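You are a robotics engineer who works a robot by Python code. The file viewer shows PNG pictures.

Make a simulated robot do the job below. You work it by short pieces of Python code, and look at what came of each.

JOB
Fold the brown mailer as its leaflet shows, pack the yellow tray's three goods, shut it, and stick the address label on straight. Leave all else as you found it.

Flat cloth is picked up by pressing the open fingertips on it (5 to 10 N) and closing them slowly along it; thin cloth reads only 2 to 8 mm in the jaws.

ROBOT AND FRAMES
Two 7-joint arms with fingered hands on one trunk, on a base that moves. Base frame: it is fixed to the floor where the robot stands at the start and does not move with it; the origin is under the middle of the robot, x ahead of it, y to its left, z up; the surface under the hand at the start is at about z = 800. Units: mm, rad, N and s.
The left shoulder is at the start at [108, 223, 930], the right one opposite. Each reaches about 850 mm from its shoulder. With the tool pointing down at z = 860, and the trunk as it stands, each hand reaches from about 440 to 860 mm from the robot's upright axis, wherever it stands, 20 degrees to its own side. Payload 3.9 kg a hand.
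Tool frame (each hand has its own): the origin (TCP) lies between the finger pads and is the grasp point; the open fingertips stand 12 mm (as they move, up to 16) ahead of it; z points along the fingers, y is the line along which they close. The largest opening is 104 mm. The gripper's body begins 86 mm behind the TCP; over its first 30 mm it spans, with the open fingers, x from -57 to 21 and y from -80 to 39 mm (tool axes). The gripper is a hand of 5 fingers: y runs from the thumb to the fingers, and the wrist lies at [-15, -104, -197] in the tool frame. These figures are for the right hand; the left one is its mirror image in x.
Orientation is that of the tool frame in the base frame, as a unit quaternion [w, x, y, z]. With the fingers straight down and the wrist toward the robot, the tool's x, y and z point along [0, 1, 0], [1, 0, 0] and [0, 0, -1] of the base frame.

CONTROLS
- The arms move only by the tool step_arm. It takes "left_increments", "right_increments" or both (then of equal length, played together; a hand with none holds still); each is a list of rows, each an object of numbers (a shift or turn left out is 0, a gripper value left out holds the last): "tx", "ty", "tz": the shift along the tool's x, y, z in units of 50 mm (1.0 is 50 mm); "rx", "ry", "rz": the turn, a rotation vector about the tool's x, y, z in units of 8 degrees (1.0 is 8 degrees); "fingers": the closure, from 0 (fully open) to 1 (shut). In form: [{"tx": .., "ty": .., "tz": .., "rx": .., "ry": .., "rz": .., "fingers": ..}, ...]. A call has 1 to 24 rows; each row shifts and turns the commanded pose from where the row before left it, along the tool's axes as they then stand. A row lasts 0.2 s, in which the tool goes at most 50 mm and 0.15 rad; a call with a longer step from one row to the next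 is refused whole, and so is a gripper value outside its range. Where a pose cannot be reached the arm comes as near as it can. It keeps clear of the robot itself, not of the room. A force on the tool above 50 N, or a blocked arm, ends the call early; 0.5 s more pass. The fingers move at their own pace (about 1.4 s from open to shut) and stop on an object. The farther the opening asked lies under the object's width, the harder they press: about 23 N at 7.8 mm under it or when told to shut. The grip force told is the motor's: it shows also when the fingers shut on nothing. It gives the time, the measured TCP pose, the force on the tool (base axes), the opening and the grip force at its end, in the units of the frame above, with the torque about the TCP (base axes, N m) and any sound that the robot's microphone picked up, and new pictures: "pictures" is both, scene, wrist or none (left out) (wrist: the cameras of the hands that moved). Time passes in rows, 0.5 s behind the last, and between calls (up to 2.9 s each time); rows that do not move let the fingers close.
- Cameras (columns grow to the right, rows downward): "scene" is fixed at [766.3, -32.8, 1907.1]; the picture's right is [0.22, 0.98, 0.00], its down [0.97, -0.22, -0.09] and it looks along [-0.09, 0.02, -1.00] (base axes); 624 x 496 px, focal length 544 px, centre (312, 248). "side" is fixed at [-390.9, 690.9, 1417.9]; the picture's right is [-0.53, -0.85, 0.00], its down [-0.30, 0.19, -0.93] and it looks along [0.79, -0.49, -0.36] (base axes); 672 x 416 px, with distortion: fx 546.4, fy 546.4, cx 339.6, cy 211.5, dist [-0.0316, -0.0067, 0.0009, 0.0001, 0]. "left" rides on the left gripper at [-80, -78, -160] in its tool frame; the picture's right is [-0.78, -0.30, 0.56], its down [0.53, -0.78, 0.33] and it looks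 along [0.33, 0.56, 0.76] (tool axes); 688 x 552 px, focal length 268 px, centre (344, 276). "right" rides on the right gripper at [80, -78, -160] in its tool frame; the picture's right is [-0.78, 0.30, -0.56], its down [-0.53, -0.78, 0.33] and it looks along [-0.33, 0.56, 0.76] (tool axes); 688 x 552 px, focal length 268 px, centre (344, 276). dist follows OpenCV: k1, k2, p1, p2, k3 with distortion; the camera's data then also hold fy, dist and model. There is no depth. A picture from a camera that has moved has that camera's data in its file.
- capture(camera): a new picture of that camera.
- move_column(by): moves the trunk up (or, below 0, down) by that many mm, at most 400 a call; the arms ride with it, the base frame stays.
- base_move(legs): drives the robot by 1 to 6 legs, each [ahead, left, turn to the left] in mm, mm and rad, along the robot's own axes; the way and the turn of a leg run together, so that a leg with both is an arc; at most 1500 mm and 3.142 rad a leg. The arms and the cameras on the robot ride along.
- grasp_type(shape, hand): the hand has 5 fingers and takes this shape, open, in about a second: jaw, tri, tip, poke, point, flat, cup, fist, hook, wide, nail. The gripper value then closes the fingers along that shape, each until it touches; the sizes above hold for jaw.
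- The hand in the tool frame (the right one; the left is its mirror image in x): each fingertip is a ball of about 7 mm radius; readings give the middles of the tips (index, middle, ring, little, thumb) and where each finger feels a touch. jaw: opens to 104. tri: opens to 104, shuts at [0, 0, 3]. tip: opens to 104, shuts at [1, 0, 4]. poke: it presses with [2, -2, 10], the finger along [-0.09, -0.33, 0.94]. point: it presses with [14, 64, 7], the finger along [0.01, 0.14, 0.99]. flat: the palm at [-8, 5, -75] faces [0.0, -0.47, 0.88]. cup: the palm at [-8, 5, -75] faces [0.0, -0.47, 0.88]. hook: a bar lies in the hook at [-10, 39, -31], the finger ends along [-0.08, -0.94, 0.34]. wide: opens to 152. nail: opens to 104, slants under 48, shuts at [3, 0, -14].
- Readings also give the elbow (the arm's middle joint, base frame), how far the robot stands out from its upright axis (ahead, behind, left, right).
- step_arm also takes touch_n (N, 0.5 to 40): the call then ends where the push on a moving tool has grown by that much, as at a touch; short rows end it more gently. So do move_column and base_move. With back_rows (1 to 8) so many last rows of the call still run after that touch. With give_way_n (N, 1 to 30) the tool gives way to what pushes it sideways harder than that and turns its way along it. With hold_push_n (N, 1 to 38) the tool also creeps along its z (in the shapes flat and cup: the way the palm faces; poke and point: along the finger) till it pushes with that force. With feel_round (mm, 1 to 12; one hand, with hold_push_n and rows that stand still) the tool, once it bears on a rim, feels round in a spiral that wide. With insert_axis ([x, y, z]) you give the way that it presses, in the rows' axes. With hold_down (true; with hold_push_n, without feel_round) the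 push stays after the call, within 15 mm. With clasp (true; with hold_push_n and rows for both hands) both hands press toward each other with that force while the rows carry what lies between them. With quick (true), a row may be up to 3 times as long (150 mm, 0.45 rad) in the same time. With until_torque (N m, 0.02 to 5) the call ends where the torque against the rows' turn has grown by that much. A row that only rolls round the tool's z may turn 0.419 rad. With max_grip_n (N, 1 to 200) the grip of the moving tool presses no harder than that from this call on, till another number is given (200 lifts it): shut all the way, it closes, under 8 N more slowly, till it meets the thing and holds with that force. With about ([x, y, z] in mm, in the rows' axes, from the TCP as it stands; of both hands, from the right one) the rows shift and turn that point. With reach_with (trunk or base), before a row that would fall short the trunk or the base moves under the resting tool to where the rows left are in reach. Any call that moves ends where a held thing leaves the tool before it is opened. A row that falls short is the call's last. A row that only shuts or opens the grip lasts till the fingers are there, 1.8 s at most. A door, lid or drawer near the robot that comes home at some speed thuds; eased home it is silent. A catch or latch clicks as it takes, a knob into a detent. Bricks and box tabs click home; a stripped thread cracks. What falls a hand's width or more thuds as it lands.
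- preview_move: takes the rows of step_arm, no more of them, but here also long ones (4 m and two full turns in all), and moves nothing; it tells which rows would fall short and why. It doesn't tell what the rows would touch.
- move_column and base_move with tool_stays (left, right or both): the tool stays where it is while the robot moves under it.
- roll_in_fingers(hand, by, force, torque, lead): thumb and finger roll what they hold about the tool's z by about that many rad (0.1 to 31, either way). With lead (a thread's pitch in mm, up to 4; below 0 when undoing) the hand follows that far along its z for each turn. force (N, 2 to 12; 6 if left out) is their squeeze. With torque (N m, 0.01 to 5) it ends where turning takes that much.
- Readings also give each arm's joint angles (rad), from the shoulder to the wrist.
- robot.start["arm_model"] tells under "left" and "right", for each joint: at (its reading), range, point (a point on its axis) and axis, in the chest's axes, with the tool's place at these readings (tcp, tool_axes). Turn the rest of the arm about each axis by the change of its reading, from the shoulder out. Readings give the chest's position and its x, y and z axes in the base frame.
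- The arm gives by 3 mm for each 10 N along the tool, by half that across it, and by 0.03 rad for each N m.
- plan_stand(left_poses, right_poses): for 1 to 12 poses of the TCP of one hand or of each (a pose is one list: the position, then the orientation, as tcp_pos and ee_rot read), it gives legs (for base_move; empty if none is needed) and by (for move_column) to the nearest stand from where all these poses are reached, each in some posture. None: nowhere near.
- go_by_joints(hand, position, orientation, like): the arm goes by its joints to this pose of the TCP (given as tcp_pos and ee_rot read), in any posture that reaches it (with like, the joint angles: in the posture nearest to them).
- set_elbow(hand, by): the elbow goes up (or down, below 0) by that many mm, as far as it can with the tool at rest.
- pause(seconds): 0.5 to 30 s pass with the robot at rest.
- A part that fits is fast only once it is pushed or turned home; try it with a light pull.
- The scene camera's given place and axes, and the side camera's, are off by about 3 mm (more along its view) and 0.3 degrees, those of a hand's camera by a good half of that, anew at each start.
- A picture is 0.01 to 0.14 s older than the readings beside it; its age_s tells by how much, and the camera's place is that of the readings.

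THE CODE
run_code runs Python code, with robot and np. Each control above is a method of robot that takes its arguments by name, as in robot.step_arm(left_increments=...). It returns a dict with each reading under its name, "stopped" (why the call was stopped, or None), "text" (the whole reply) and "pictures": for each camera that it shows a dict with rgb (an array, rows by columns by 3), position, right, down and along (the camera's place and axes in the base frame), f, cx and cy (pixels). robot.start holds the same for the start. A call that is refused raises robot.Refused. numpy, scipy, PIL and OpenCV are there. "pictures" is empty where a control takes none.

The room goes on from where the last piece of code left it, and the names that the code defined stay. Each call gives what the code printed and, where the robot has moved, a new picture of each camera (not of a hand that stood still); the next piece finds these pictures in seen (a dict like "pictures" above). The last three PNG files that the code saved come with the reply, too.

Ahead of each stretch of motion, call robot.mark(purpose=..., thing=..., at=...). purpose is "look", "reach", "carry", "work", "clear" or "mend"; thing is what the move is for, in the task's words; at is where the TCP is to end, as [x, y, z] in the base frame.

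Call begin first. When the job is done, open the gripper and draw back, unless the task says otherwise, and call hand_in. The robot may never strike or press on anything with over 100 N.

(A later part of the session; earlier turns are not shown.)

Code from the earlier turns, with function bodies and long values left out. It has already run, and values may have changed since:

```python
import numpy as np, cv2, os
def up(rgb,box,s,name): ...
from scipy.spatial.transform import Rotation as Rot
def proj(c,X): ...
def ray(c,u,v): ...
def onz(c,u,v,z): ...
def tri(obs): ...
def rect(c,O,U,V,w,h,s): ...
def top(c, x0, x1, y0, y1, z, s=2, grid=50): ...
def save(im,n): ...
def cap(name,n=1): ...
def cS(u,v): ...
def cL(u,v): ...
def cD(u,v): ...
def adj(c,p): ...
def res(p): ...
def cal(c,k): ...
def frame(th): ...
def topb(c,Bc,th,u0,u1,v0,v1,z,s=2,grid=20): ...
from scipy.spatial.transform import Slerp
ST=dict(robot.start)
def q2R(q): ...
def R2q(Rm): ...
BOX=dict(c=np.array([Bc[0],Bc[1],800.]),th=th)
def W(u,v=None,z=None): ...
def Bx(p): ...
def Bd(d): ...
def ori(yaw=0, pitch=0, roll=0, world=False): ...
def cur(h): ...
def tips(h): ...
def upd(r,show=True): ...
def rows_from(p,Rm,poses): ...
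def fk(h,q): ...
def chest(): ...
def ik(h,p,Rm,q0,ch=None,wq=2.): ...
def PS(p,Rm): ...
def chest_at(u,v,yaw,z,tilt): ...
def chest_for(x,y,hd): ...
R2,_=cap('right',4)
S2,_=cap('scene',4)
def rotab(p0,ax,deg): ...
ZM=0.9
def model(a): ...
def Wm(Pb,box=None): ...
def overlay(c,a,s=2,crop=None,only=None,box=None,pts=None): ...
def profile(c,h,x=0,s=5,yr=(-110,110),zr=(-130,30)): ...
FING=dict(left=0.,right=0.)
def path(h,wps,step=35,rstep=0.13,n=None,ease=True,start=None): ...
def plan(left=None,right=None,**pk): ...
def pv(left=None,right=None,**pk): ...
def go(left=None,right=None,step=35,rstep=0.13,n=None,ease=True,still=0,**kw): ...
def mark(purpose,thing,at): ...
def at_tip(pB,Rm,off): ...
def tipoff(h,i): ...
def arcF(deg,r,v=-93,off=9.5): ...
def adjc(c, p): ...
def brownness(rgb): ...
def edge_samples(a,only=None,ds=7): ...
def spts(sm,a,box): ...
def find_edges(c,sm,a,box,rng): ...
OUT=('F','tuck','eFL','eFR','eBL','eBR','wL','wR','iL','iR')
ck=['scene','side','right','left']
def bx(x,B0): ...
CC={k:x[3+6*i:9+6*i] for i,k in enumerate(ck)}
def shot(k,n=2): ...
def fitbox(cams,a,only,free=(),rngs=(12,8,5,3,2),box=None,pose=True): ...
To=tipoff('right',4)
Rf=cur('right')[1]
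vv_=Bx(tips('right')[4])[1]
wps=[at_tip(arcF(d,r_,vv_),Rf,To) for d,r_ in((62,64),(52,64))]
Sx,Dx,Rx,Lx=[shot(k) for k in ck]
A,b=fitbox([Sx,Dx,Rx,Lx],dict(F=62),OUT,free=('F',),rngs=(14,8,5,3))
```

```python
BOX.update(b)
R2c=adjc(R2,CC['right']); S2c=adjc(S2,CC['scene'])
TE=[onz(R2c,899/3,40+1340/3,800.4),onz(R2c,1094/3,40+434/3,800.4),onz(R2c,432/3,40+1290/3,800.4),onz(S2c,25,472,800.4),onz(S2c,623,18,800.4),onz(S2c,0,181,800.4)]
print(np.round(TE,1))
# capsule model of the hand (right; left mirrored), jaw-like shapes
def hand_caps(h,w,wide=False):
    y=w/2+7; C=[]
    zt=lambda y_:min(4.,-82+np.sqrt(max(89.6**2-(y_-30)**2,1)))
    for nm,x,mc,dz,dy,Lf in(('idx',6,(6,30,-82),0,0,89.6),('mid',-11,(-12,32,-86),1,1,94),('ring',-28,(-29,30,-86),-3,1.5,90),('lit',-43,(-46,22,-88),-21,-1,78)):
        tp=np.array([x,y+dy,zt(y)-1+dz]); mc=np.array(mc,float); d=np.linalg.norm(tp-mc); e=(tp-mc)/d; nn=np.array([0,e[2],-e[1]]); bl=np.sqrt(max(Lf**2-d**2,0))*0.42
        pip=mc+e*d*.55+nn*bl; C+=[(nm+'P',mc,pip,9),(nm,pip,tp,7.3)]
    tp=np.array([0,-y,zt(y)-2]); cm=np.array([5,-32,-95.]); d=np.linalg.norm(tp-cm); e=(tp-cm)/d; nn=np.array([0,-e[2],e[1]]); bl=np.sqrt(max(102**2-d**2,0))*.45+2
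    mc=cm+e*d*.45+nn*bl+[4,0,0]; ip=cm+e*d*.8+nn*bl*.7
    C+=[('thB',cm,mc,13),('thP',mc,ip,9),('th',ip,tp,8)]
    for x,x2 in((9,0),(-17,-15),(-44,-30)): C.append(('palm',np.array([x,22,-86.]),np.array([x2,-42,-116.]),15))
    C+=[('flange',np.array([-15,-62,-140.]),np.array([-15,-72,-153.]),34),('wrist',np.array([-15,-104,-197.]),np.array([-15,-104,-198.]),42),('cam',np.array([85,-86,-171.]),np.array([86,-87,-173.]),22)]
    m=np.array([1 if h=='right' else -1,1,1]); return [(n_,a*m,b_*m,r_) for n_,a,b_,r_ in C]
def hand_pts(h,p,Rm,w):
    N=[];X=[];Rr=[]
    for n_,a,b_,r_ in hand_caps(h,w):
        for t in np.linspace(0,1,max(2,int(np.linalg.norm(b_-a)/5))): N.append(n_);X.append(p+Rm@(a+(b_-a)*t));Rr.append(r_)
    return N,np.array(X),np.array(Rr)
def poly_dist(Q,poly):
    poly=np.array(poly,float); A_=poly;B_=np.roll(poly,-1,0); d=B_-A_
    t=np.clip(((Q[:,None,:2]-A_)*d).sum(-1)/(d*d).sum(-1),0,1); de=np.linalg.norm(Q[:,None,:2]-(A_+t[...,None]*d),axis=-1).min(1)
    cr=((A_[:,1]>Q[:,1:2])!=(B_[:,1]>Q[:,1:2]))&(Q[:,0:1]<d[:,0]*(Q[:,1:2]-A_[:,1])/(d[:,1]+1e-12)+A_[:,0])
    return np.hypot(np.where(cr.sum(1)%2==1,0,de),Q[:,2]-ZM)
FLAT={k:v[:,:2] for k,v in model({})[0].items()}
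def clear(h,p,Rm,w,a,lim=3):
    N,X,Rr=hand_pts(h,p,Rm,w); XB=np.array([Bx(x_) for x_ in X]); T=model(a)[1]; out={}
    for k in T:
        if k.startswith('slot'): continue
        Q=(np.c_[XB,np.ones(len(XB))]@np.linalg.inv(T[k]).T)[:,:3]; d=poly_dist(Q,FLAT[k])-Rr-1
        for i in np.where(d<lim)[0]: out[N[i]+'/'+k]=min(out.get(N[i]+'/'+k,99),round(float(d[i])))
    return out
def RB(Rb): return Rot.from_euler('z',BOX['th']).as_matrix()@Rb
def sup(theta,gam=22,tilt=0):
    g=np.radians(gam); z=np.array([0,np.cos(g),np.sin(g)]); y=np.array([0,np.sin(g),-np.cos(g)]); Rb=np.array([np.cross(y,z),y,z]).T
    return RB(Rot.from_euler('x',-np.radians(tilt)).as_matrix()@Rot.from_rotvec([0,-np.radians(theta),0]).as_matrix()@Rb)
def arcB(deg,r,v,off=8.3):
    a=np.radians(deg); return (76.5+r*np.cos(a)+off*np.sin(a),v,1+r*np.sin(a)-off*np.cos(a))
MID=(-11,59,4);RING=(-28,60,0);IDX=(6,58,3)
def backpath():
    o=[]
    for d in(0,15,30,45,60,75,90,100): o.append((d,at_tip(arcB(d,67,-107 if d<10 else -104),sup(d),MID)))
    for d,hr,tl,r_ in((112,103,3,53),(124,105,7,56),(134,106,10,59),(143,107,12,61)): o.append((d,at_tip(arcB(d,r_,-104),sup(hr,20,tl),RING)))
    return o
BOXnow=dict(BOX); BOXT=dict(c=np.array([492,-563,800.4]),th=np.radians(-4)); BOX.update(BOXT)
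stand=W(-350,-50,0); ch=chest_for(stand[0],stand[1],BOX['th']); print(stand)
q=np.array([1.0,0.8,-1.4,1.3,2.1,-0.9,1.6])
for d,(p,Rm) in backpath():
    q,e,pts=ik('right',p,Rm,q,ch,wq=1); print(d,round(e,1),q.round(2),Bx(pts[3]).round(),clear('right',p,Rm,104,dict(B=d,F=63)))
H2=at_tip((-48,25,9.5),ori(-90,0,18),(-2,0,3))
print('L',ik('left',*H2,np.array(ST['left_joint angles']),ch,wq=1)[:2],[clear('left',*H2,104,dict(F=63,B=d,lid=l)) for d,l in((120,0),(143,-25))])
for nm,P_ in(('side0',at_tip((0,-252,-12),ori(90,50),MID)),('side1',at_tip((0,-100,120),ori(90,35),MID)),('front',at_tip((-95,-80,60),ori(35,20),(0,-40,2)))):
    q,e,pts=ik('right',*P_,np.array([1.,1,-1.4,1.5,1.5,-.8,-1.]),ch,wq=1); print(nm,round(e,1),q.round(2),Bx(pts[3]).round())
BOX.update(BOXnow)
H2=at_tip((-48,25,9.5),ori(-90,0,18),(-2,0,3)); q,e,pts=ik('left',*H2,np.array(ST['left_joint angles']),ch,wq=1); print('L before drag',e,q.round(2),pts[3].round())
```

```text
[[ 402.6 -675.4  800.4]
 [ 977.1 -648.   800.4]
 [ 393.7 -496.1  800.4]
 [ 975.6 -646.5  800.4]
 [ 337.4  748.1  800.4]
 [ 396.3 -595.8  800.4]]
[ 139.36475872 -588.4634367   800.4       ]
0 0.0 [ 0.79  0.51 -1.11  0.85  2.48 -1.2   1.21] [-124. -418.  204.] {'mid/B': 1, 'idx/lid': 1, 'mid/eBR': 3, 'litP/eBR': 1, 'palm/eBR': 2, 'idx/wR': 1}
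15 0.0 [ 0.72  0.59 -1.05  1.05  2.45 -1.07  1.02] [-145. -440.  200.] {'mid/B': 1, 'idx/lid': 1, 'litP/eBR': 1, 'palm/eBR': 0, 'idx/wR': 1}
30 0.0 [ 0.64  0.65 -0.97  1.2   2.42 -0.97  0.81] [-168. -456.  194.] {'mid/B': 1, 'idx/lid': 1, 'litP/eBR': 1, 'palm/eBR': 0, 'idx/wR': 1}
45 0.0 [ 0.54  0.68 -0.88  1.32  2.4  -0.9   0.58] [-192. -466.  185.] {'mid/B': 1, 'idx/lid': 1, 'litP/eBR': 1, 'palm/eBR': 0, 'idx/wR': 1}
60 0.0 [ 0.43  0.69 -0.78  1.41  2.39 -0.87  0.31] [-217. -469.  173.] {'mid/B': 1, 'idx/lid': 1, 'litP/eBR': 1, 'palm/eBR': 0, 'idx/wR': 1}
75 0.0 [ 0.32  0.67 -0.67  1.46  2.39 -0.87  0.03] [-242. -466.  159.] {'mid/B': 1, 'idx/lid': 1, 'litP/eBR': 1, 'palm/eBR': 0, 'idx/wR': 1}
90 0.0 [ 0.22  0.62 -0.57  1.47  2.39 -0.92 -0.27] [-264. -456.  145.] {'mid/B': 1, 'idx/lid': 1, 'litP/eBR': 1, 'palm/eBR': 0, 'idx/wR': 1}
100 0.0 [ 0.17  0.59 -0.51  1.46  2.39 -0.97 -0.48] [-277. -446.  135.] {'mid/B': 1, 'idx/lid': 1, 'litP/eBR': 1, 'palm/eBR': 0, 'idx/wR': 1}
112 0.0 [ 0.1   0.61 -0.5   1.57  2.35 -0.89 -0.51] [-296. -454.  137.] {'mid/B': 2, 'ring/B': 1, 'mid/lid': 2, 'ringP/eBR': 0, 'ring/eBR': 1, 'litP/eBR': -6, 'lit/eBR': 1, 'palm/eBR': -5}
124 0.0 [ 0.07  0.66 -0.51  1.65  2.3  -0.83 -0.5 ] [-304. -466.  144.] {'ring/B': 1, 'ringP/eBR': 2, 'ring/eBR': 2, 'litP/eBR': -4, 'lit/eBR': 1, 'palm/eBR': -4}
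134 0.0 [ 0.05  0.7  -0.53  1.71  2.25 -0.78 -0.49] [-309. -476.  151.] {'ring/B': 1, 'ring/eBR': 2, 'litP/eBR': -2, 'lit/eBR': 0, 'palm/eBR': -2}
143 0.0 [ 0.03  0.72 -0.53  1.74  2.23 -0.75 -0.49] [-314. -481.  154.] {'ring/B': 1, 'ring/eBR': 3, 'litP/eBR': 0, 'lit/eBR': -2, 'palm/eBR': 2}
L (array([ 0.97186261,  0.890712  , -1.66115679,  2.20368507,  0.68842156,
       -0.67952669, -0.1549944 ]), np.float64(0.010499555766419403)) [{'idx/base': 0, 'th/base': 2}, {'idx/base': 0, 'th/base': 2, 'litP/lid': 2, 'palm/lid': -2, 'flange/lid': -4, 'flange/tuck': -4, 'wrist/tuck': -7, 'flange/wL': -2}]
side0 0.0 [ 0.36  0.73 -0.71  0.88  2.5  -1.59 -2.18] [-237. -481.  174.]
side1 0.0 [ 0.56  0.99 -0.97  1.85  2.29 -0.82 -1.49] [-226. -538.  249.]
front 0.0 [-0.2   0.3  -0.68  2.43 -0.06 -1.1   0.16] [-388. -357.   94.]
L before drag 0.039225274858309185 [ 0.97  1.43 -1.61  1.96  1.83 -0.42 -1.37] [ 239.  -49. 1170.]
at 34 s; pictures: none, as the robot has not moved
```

```python
def sim(h,wps,a,w=None,ch=None,every=1,**pk):
    rows,_=path(h,wps,**pk); p,Rm=pk.get('start') or cur(h); q=np.array(ST[h+'_joint angles']); f=FING[h]
    for i,r_ in enumerate(rows):
        p=p+Rm@np.array([r_['tx'],r_['ty'],r_['tz']])*50; Rm=Rm@Rot.from_rotvec(np.array([r_['rx'],r_['ry'],r_['rz']])*np.radians(8)).as_matrix(); f=r_.get('fingers',f)
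        q,e,pts=ik(h,p,Rm,q,ch,wq=1)
        if i%every==0 or i==len(rows)-1:
            ww=w or 104*(1-f); N,X,Rr=hand_pts(h,p,Rm,ww); zl=X[:,2]-Rr-800.4
            print(i,Bx(p).round(),round(e,1),q.round(1),'low',N[zl.argmin()],round(zl.min()),clear(h,p,Rm,ww,a))
def rel_pose(P_,ch_from,ch_to):
    (c1,R1),(c2,R2_)=ch_from,ch_to; M=R2_@R1.T; return (c2+M@(P_[0]-c1),M@P_[1])
BOX.update(BOXT); Wt=at_tip((150,-205,75),sup(0),MID); BOX.update(BOXnow)
Wn=rel_pose(Wt,ch,chest())
R0c=cur('right')[1]; sl_=Slerp([0,1],Rot.from_matrix([R0c,Wn[1]])); print(np.degrees(Rot.from_matrix(R0c.T@Wn[1]).magnitude()))
Rw=[(W(-108,-95,118),sl_(.1).as_matrix(),0.4),(W(-60,-185,150),sl_(.45).as_matrix(),0.1),Wn+(0.,)]
sim('right',Rw,dict(F=63),every=2)
H2up=at_tip((-48,25,17),ori(-90,0,18),(-2,0,3))
Lw=[(cur('left')[0]+[0,0,16],None,0.4),H2up+(0.,)]
sim('left',Lw,dict(F=63),every=2)
pv(left=Lw,right=Rw)
```

```text
165.27969088342954
0 [-96. -71.  70.] 0.0 [ 0.5  1.  -1.3  2.2 -0.5 -0.7  1.4] low th 43 {}
2 [-108.  -97.  120.] 0.0 [ 0.7  1.1 -1.3  2.4 -0.  -0.6  1.4] low th 93 {}
4 [-104. -125.  133.] 0.0 [ 0.9  1.2 -1.3  2.3  0.4 -0.5  1.4] low th 112 {}
6 [ -91. -153.  143.] 0.0 [ 1.   1.3 -1.4  2.2  0.9 -0.5  1.2] low ring 123 {}
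8 [ -74. -175.  148.] 0.0 [ 1.1  1.3 -1.4  2.   1.5 -0.5  0.9] low ring 116 {}
10 [ -59. -185.  150.] 0.0 [ 1.1  1.2 -1.4  1.9  1.8 -0.6  0.8] low ring 105 {}
12 [ -46. -188.  150.] 0.0 [ 1.1  1.1 -1.3  1.7  2.  -0.8  0.8] low lit 92 {}
14 [ -32. -191.  149.] 0.0 [ 1.1  1.1 -1.3  1.6  2.2 -0.9  0.8] low lit 81 {}
16 [ -19. -194.  147.] 0.0 [ 1.1  1.  -1.3  1.4  2.3 -1.   0.9] low lit 72 {}
18 [  -7. -196.  144.] 0.0 [ 1.   0.9 -1.3  1.3  2.4 -1.1  1. ] low lit 66 {}
20 [   6. -198.  139.] 0.0 [ 1.   0.9 -1.3  1.1  2.6 -1.2  1.1] low lit 63 {}
22 [  19. -199.  131.] 0.0 [ 1.   0.8 -1.3  1.   2.7 -1.3  1.2] low midP 58 {}
23 [  22. -199.  128.] 0.0 [ 1.   0.8 -1.3  1.   2.7 -1.3  1.2] low midP 56 {}
0 [-7. 20. 29.] 0.0 [ 1.2  0.6 -1.6  1.7  1.3 -0.7 -0.1] low mid 18 {}
2 [-21.  22.  28.] 0.0 [ 1.2  0.6 -1.6  1.8  1.  -0.7 -0. ] low idx 17 {}
4 [-47.  25.  20.] 0.0 [ 1.1  0.6 -1.6  1.9  0.7 -0.8  0.1] low idx 10 {}
24 rows: every row is in reach
left fingertips at the last pose, as now bent (base frame): [[499.0, -330.0, 802.0], [514.0, -329.0, 807.0], [528.0, -329.0, 816.0], [540.0, -330.0, 832.0], [498.0, -258.0, 806.0]]
right fingertips at the last pose, as now bent (base frame): [[592.0, -517.0, 894.0], [577.0, -559.0, 912.0], [560.0, -566.0, 911.0], [549.0, -571.0, 910.0], [589.0, -540.0, 948.0]]
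at 34 s; pictures: scene, side
```

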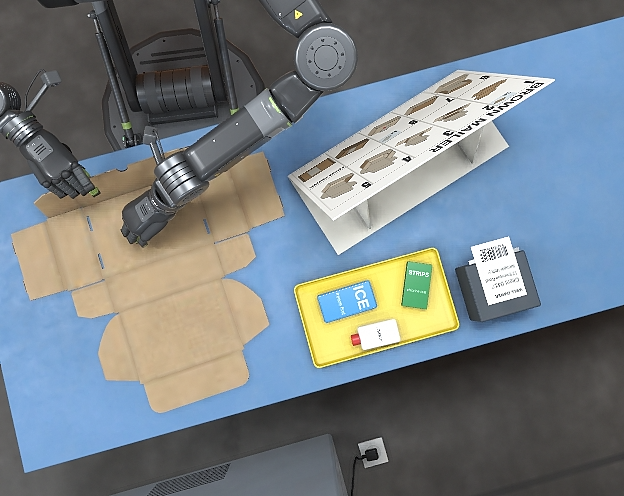

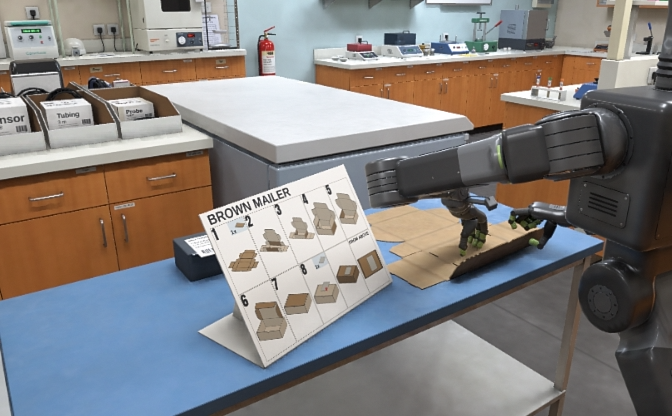

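```python
H2up=at_tip((-48,25,24),ori(-90,0,18),(-2,0,3))
Lw=[(cur('left')[0]+[0,0,22],None,0.45),H2up+(0.,)]
mark('reach','brown mailer back wall',Wn[0])
r=go(left=Lw,right=Rw)
print(Bx(H2up[0]).round(1),Bx(Wn[0]).round(1))
r=upd(robot.grasp_type(shape='jaw',hand='right')); FING['right']=0
print(r['right_fingertips'],r['right_joint angles'])
```

```text
t 40.2 stopped: None
  l tcpB [-49.8  27.7  14.7] F [0.3 0.2 0.3] w 98.7 gf 0.0 idx [-55.1 -29.5  10.4] th [-49.9  87.8  14.3]
  r tcpB [  18.6 -199.3  125.2] F [-0.7  0.3 -0.2] w 97.9 gf 0.0 idx [  23.8 -175.7   76.6] th [  14.3 -219.7  181.5]
   | left joints allow a turn about the tool's z of: [3.665, -2.443]
   | right joints allow a turn about the tool's z of: [0.524, -2.443]
[-47.   25.   27.5] [  21.8 -199.4  128.2]
t 41.1 stopped: None
  l tcpB [-49.4  27.6  14.4] F [-0.2 -0.2 -0.3] w 97.2 gf 0.0 idx [-54.3 -31.3  10.5] th [-49.5  87.7  14. ]
  r tcpB [  18.7 -199.4  125.3] F [-0.3  0.7  0.3] w 95.7 gf 0.1 idx [  30.  -176.7   73.4] th [  14.4 -219.7  181.6]
[[6.4, 57.3, 2.9], [-11.0, 51.6, 3.6], [-28.5, 51.7, 2.1], [-42.2, 45.5, -14.1], [-0.1, -60.0, 2.2]] [0.878, 0.771, -1.124, 1.011, 2.569, -1.316, 1.29]
at 41 s; pictures: scene, right, left, side
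```

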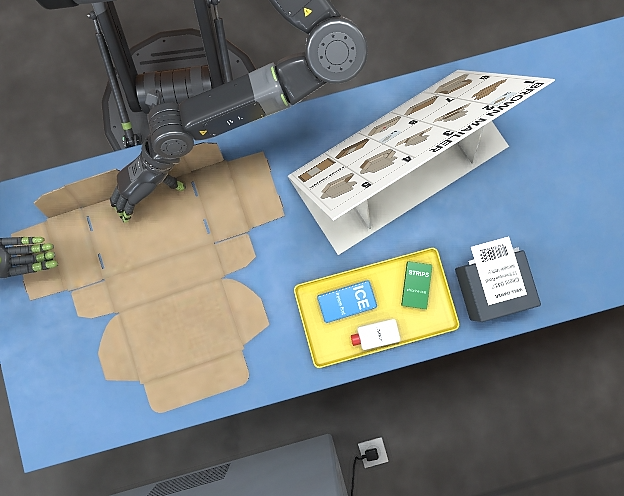

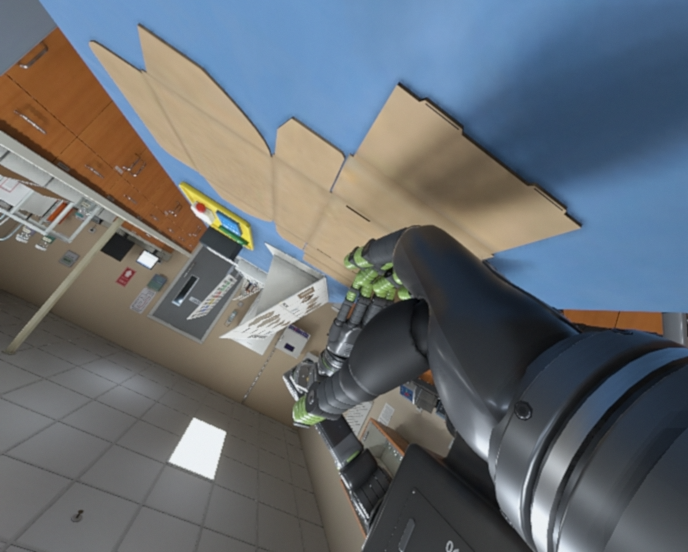

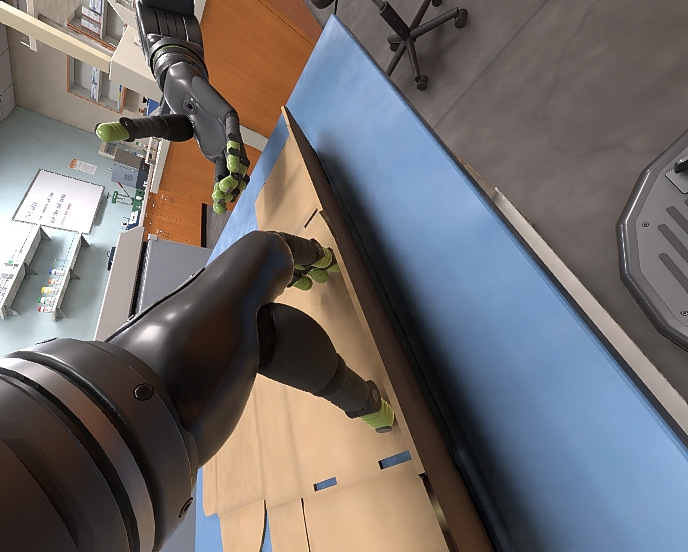

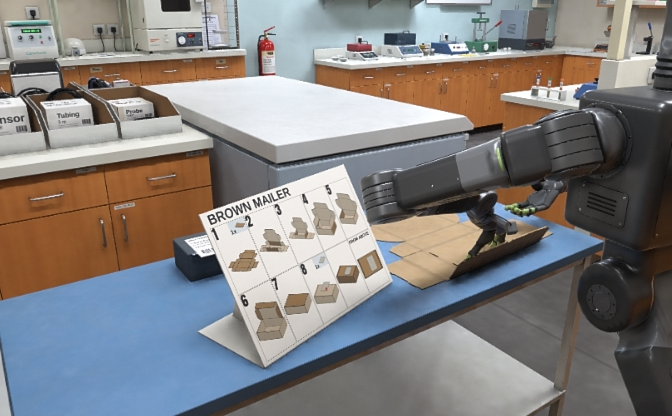

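```python
import re
def cmd(h):
    r=robot.preview_move(**{h+'_increments':[{'tx':0.}]})
    k=[k for k in r if k.startswith(h) and 'fingertips' in k][0]
    p,Rm=cur(h); d=(np.array(r[k],float)-tips(h)).mean(0); return p+d,Rm
r=robot.preview_move(left_increments=[{'tx':0.}]); print({k:v for k,v in r.items() if k!='text'})
print(cmd('left')[0]-cur('left')[0],cmd('right')[0]-cur('right')[0]); print(np.array([Bx(t) for t in tips('left')]).round(1))
```

```text
{'stopped': None, 'every row is in reach': '', 'left fingertips at the last pose, as now bent (base frame)': [[500.0, -355.0, 811.0], [517.0, -353.0, 814.0], [531.0, -352.0, 823.0], [540.0, -349.0, 846.0], [493.0, -236.0, 814.0]], 'pictures': {}}
[-0.26481048  0.29394479 -0.09980751] [-0.17596107  0.38275422 -5.39156188]
[[-54.3 -31.3  10.5]
 [-37.6 -32.   14.3]
 [-23.8 -32.6  22.8]
 [-13.6 -29.3  44.8]
 [-49.5  87.7  14. ]]
at 43 s; pictures: scene, side
```

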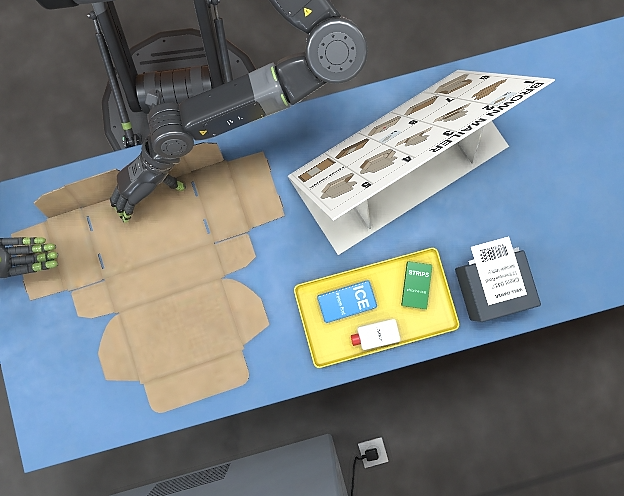

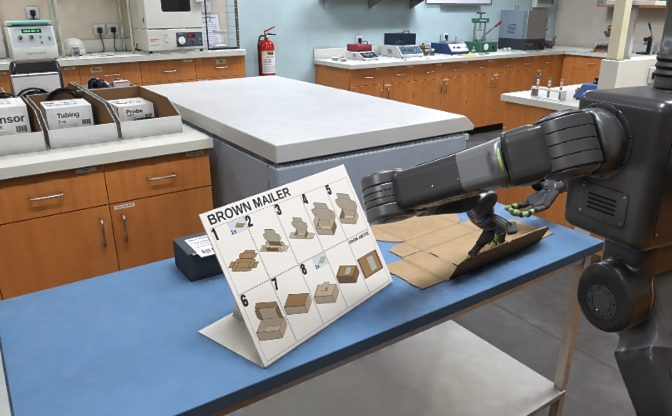

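```python
p,Rm=cur('left'); R2_=Rm@Rot.from_rotvec([np.radians(-1.7),0,0]).as_matrix()
tp=np.array(ST['left_fingertips']); print([(Bx(p+R2_@t)).round(1) for t in tp[[0,4]]])
if (R2_@tp[0])[2]-(R2_@tp[4])[2]<-3: R2_=Rm@Rot.from_rotvec([np.radians(1.7),0,0]).as_matrix(); print([(Bx(p+R2_@t)).round(1) for t in tp[[0,4]]])
p2=p+frame(BOX['th'])[0]*4+[0,0,-1.5]
mark('work','brown mailer (hold the base down)',p2)
r=upd(robot.step_arm(left_increments=rows_from(p,Rm,[(p2,R2_)])+[{'tz':0.}]*4,hold_push_n=8,hold_down=True))
x0,y0,h0=ST['robot x, y, heading']; h0=np.arctan2(chest()[1][1,0],chest()[1][0,0]); print(x0,y0,h0)
def leg_to(x,y,hd):
    x0,y0,_=ST['robot x, y, heading']; h0=np.arctan2(chest()[1][1,0],chest()[1][0,0]); d=hd-h0; a=h0+d/2; k=1/np.sinc(d/2/np.pi)
    return [float(k*((x-x0)*np.cos(a)+(y-y0)*np.sin(a))),float(k*(-(x-x0)*np.sin(a)+(y-y0)*np.cos(a))),float(d)]
print(leg_to(142,-588,np.radians(-4)))
```

```text
[array([-54.8, -31.4,  12.2]), array([-48.9,  87.7,  12.3])]
t 44.8 stopped: None
  l tcpB [-45.9  27.5  11.4] F [-2.4  0.3  7.3] w 95.7 gf 0.1 idx [-51.  -32.1   8.1] th [-44.9  89.6   9.4]
  r tcpB [  18.7 -199.2  126.4] F [-0.6 -1.1 -0.4] w 99.3 gf 0.0 idx [  29.9 -176.5   74.5] th [  14.3 -219.6  182.7]
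   | left_mean force: [-2.47, -0.19, 7.55]
   | left_still pressing with: 8
   | left_touch: [[-7.9, 60.9, 8.5], -, -, -, [-3.5, -66.7, 5.6]]
   | right_mean force: [0.11, -0.37, 0.04]
   | left joints allow a turn about the tool's z of: [3.84, -2.443]
103.2 -283.4 -0.09565812515537972
[63.841592764269535, -300.3599499407903, 0.025844955075606538]
at 45 s; pictures: scene, left, side
```

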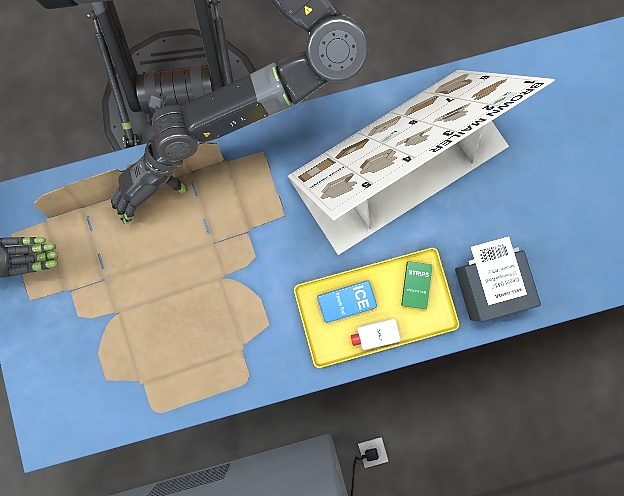

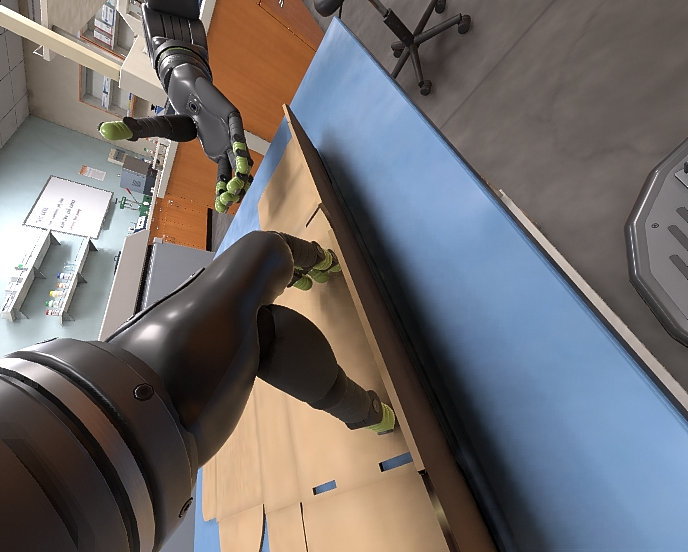

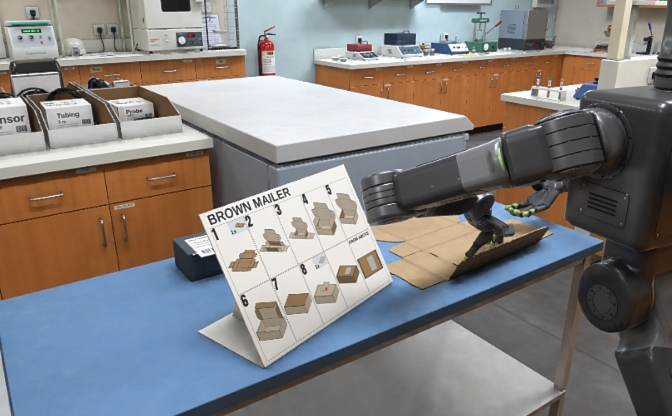

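```python
mark('carry','brown mailer',cur('left')[0])
r=upd(robot.base_move(legs=[leg_to(142,-588,np.radians(-4))],tool_stays='left'))
print(r['robot x, y, heading'],r['chest position'],r['left_joint angles'])
Sx,Dx,Rx,Lx=[shot(k) for k in ck]
A,b=fitbox([Sx,Dx,Rx,Lx],dict(F=62),OUT,free=('F',),rngs=(8,5,3))
```

```text
t 52.3 stopped: None
  l tcpB [-44.7  28.   13.3] F [-1. -1.  9.] w 90.7 gf 0.1 idx [-48.7 -22.3   9.2] th [-43.8  84.9   9.6]
  r tcpB [  26.5 -494.   126.5] F [ 1.1 -0.3 -0.4] w 99.3 gf 0.2 idx [  37.6 -471.2   74.6] th [  22.4 -514.4  182.8]
   | left_still pressing with: 8
   | left_touch: [[-8.2, 55.9, 10.0], -, -, -, [-3.9, -64.4, 8.3]]
[136.8, -582.3, -0.082] [114.4, -581.5, 1208.0] [1.215, 1.454, -1.888, 1.96, 2.023, -0.372, -1.543]
fit n [249, 191, 154, 82] med 0.26 [ 552.1 -318.2  800.4] 5.98 {'F': np.float64(61.3)}
at 53 s; pictures: scene, right, left, side
```

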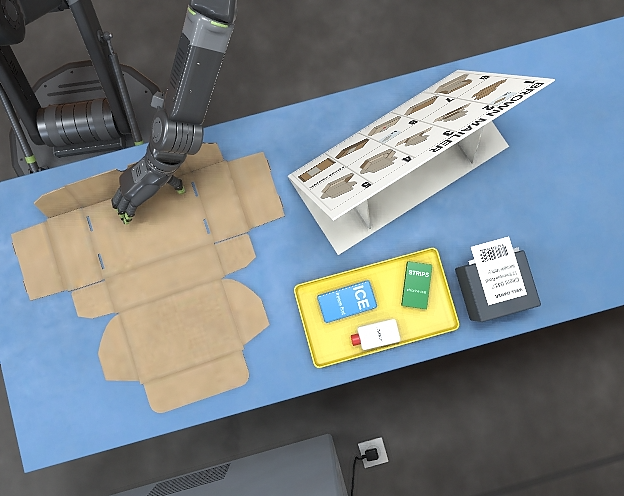

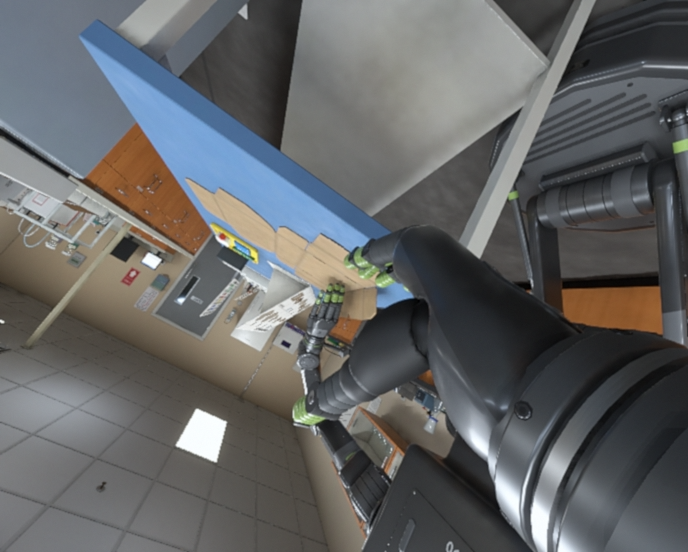

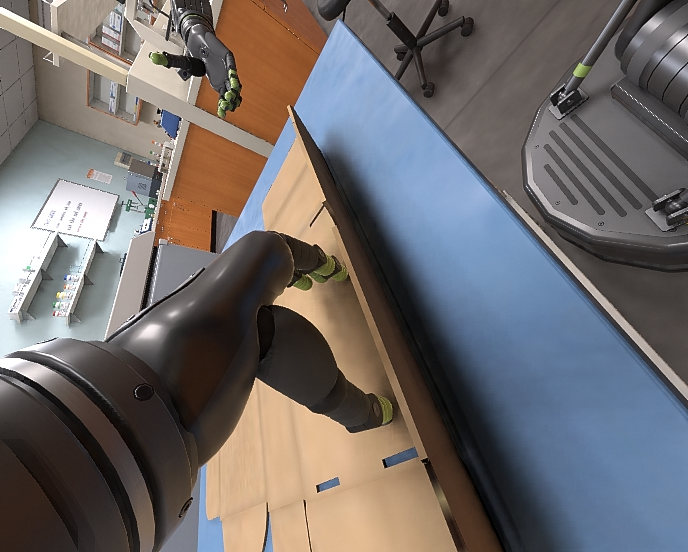

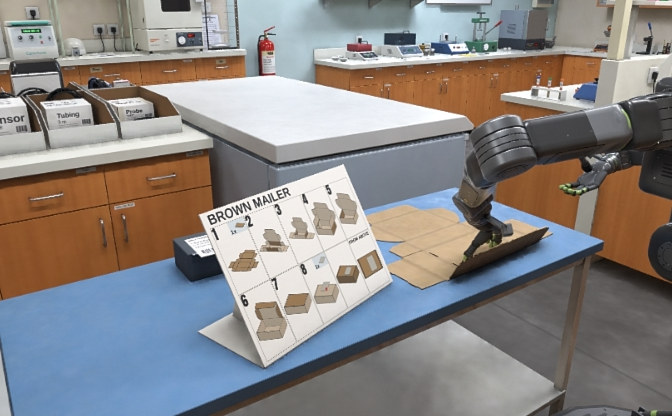

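```python
BOX.update(b)
def carry_pose(P_,b0,b1):
    M=Rot.from_euler('z',b1['th']-b0['th']).as_matrix(); return (b1['c']+M@(P_[0]-b0['c']),M@P_[1])
def blend(b0,b1,t): return dict(c=b0['c']+(b1['c']-b0['c'])*t,th=b0['th']+(b1['th']-b0['th'])*t)
mid=blend(BOX,BOXT,0.4); Pm=carry_pose(cur('left'),BOX,mid)
mark('carry','brown mailer',carry_pose(cur('left'),BOX,BOXT)[0])
r=go(left=[Pm],step=16,hold_push_n=8,hold_down=True)
Sx,Dx,Rx,Lx=[shot(k) for k in ck]
A,b=fitbox([Sx],dict(F=62),OUT,box=mid,rngs=(20,14,8,5,3))
print(mid['c'],np.degrees(mid['th'])); save(overlay(Sx,A,3,(0,120,320,430),box=b),'a.png')
```

```text
t 55.6 stopped: None
  l tcpB [-75.7 -64.2  13.7] F [ 1.1  2.1 10.6] w 95.8 gf 0.0 idx [ -84.5 -116.9   10.3] th [-71.3  -4.8  10.9]
  r tcpB [  25.7 -493.5  126.4] F [ 0.3 -0.3  0.2] w 99.3 gf 0.0 idx [  36.8 -470.8   74.5] th [  21.6 -513.7  182.8]
   | left_still pressing with: 8
   | left_touch: [[-9.8, 57.8, 8.9], -, -, -, [-2.5, -62.6, 6.4]]
   | left joints allow a turn about the tool's z of: [3.84, 0.0]
fit n [77] med 0.4 [ 550.7 -420.4  800.4] 6.63 {'F': 62}
[ 528.07789599 -416.09412549  800.4       ] 1.9852799812229738
at 57 s; pictures: scene, left, side, a.png
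```

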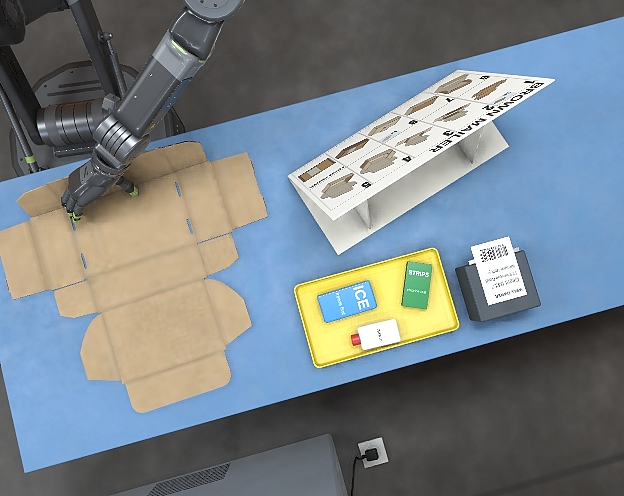

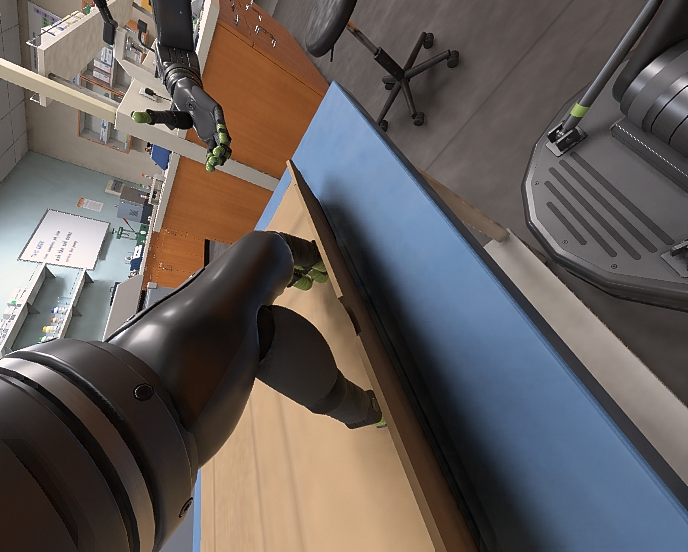

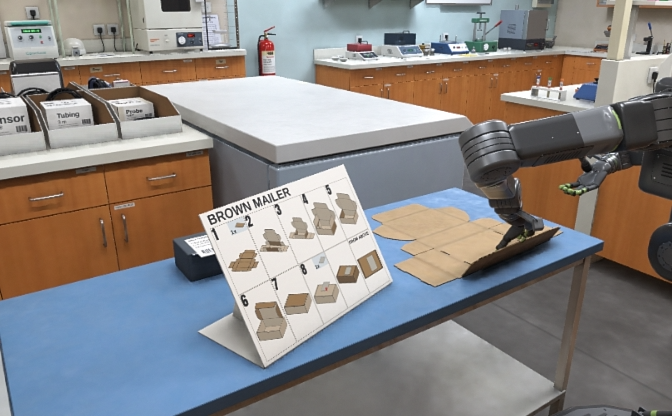

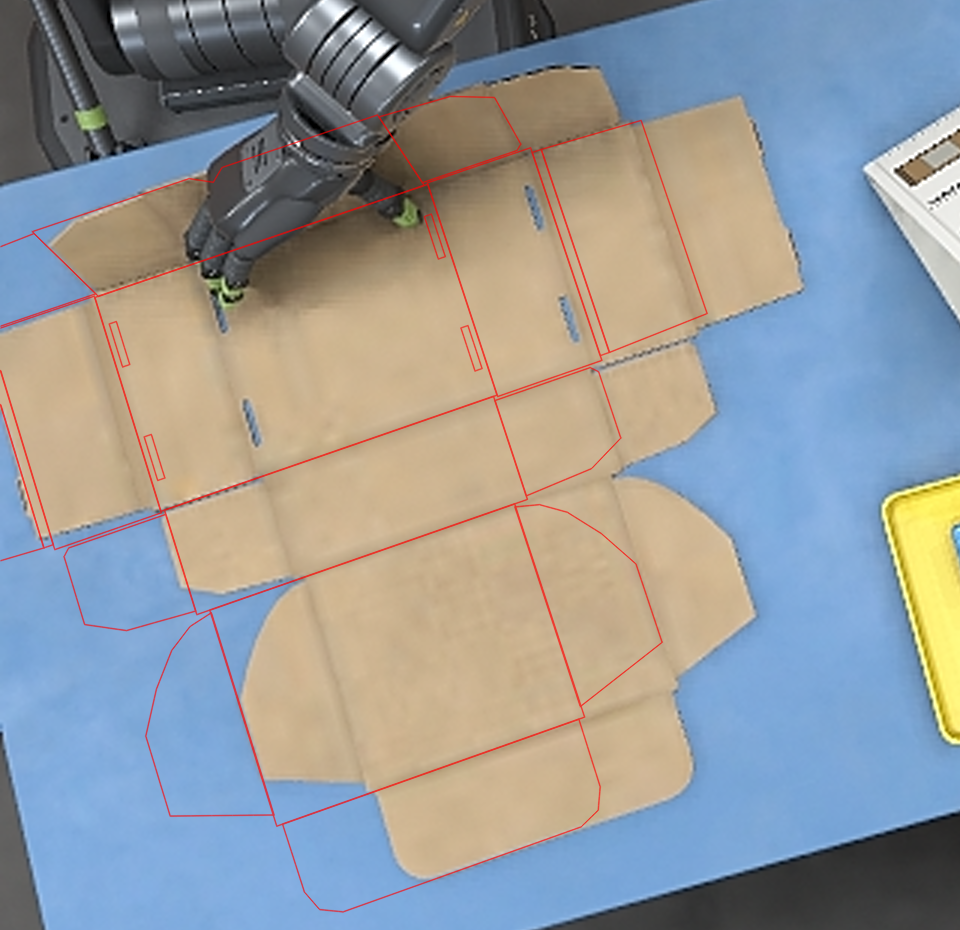

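```python
g=dict(c=np.array([545,-352,800.4]),th=np.radians(6.5))
A,b=fitbox([Sx],dict(F=62),OUT,box=g,rngs=(14,8,5,3))
A,b=fitbox([Sx,Dx,Rx,Lx],A,OUT,box=b,free=('F',),rngs=(5,3))
BOX.update(b); print(np.array([Bx(t) for t in tips('left')]).round(1),ST['left_fingertips'],ST['left_finger_force'])
save(overlay(Sx,A,4,(0,120,220,330),box=b),'a.png'); Lx=shot('left',3); up(Lx['rgb'],(230,200,450,470),5,'b.png')
```

```text
fit n [234] med 0.16 [ 543.8 -351.2  800.4] 5.6 {'F': 62}
fit n [234, 208, 178, 46] med 0.27 [ 544.  -351.   800.4] 5.6 {'F': np.float64(60.5)}
[[-72.5 -85.6  10.3]
 [-57.  -93.   16.1]
 [-43.3 -94.4  24.6]
 [-32.9 -91.   46.6]
 [-60.   26.6  10.9]] [[-5.9, 53.1, 3.9], [11.0, 59.6, 3.5], [26.7, 60.3, -0.5], [43.0, 57.0, -18.5], [-0.6, -59.6, 0.3]] 0.0
at 59 s; pictures: a.png, b.png
```

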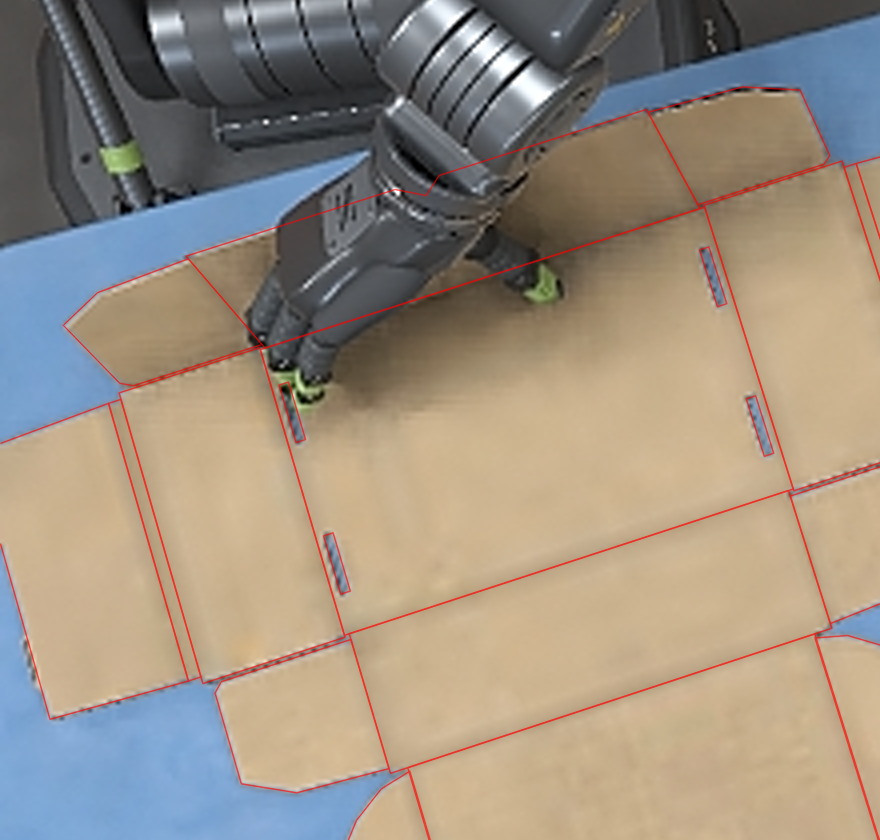

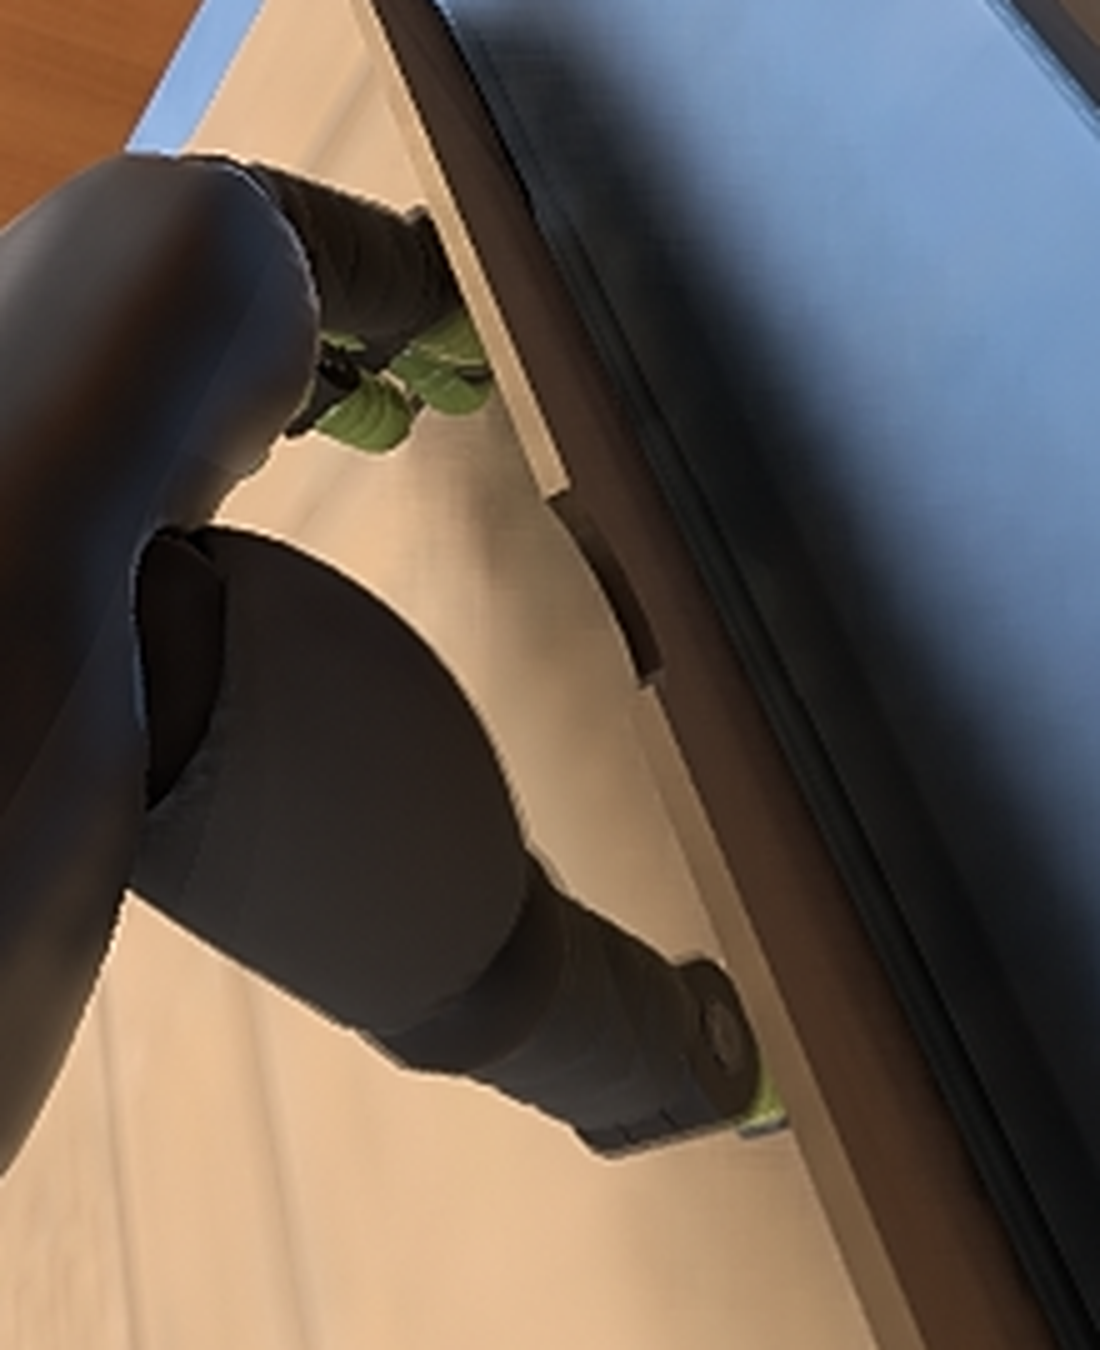

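```python
def start_of(h):
    return cmd(h) if np.linalg.norm(ST[h+'_contact_force'])>3 else cur(h)
def plan(left=None,right=None,**pk):
    a={h:w_ for h,w_ in(('left',left),('right',right)) if w_}; s0={h:start_of(h) for h in a}
    o={h:path(h,w_,start=s0[h],**pk) for h,w_ in a.items()}
    N=max(len(v[0]) for v in o.values()); pk=dict(pk); pk['n']=N
    return {h:(v if len(v[0])==N else path(h,a[h],start=s0[h],**pk)) for h,v in o.items()}
print(Bx(cmd('left')[0])-Bx(cur('left')[0]))
RL=ori(-90,0,16); H2up=at_tip((-46,10,17),RL,(-2,0,3))
mark('mend','brown mailer',H2up[0])
r=go(left=[(cur('left')[0]+[4,3,10],None),H2up],step=22)
r=upd(robot.grasp_type(shape='wide',hand='left')); FING['left']=0
print(r['left_fingertips'],np.array([Bx(t) for t in tips('left')]).round(1))
```

```text
[-1.26663733  0.50763948 -5.0895329 ]
t 63.0 stopped: None
  l tcpB [-42.8  10.7  19.3] F [0.5 0.6 0.7] w 98.3 gf 0.0 idx [-47.2 -43.7  12.8] th [-42.   70.5  17.8]
  r tcpB [  41.6 -461.4  126. ] F [ 0.4 -1.   0.3] w 99.3 gf 0.1 idx [  52.5 -438.7   74.1] th [  37.6 -481.7  182.4]
   | left joints allow a turn about the tool's z of: [3.665, 0.0]
t 63.9 stopped: None
  l tcpB [-42.7  10.5  19.4] F [-0.1  0.   0.3] w 150.2 gf 0.0 idx [-52.4 -71.6  28.7] th [-49.   92.8  34.4]
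  r tcpB [  41.6 -461.4  125.9] F [ 0.7 -0.5 -0.5] w 99.3 gf 0.1 idx [  52.5 -438.7   74. ] th [  37.6 -481.7  182.3]
[[-6.2, 82.0, -12.4], [11.0, 81.9, -12.8], [27.0, 80.8, -14.7], [44.6, 75.0, -34.0], [-2.4, -82.5, -15.4]] [[-52.4 -71.6  28.7]
 [-36.  -71.6  33.9]
 [-21.1 -70.6  40.1]
 [ -9.6 -65.1  63.6]
 [-49.   92.8  34.4]]
at 64 s; pictures: scene, left, side
```

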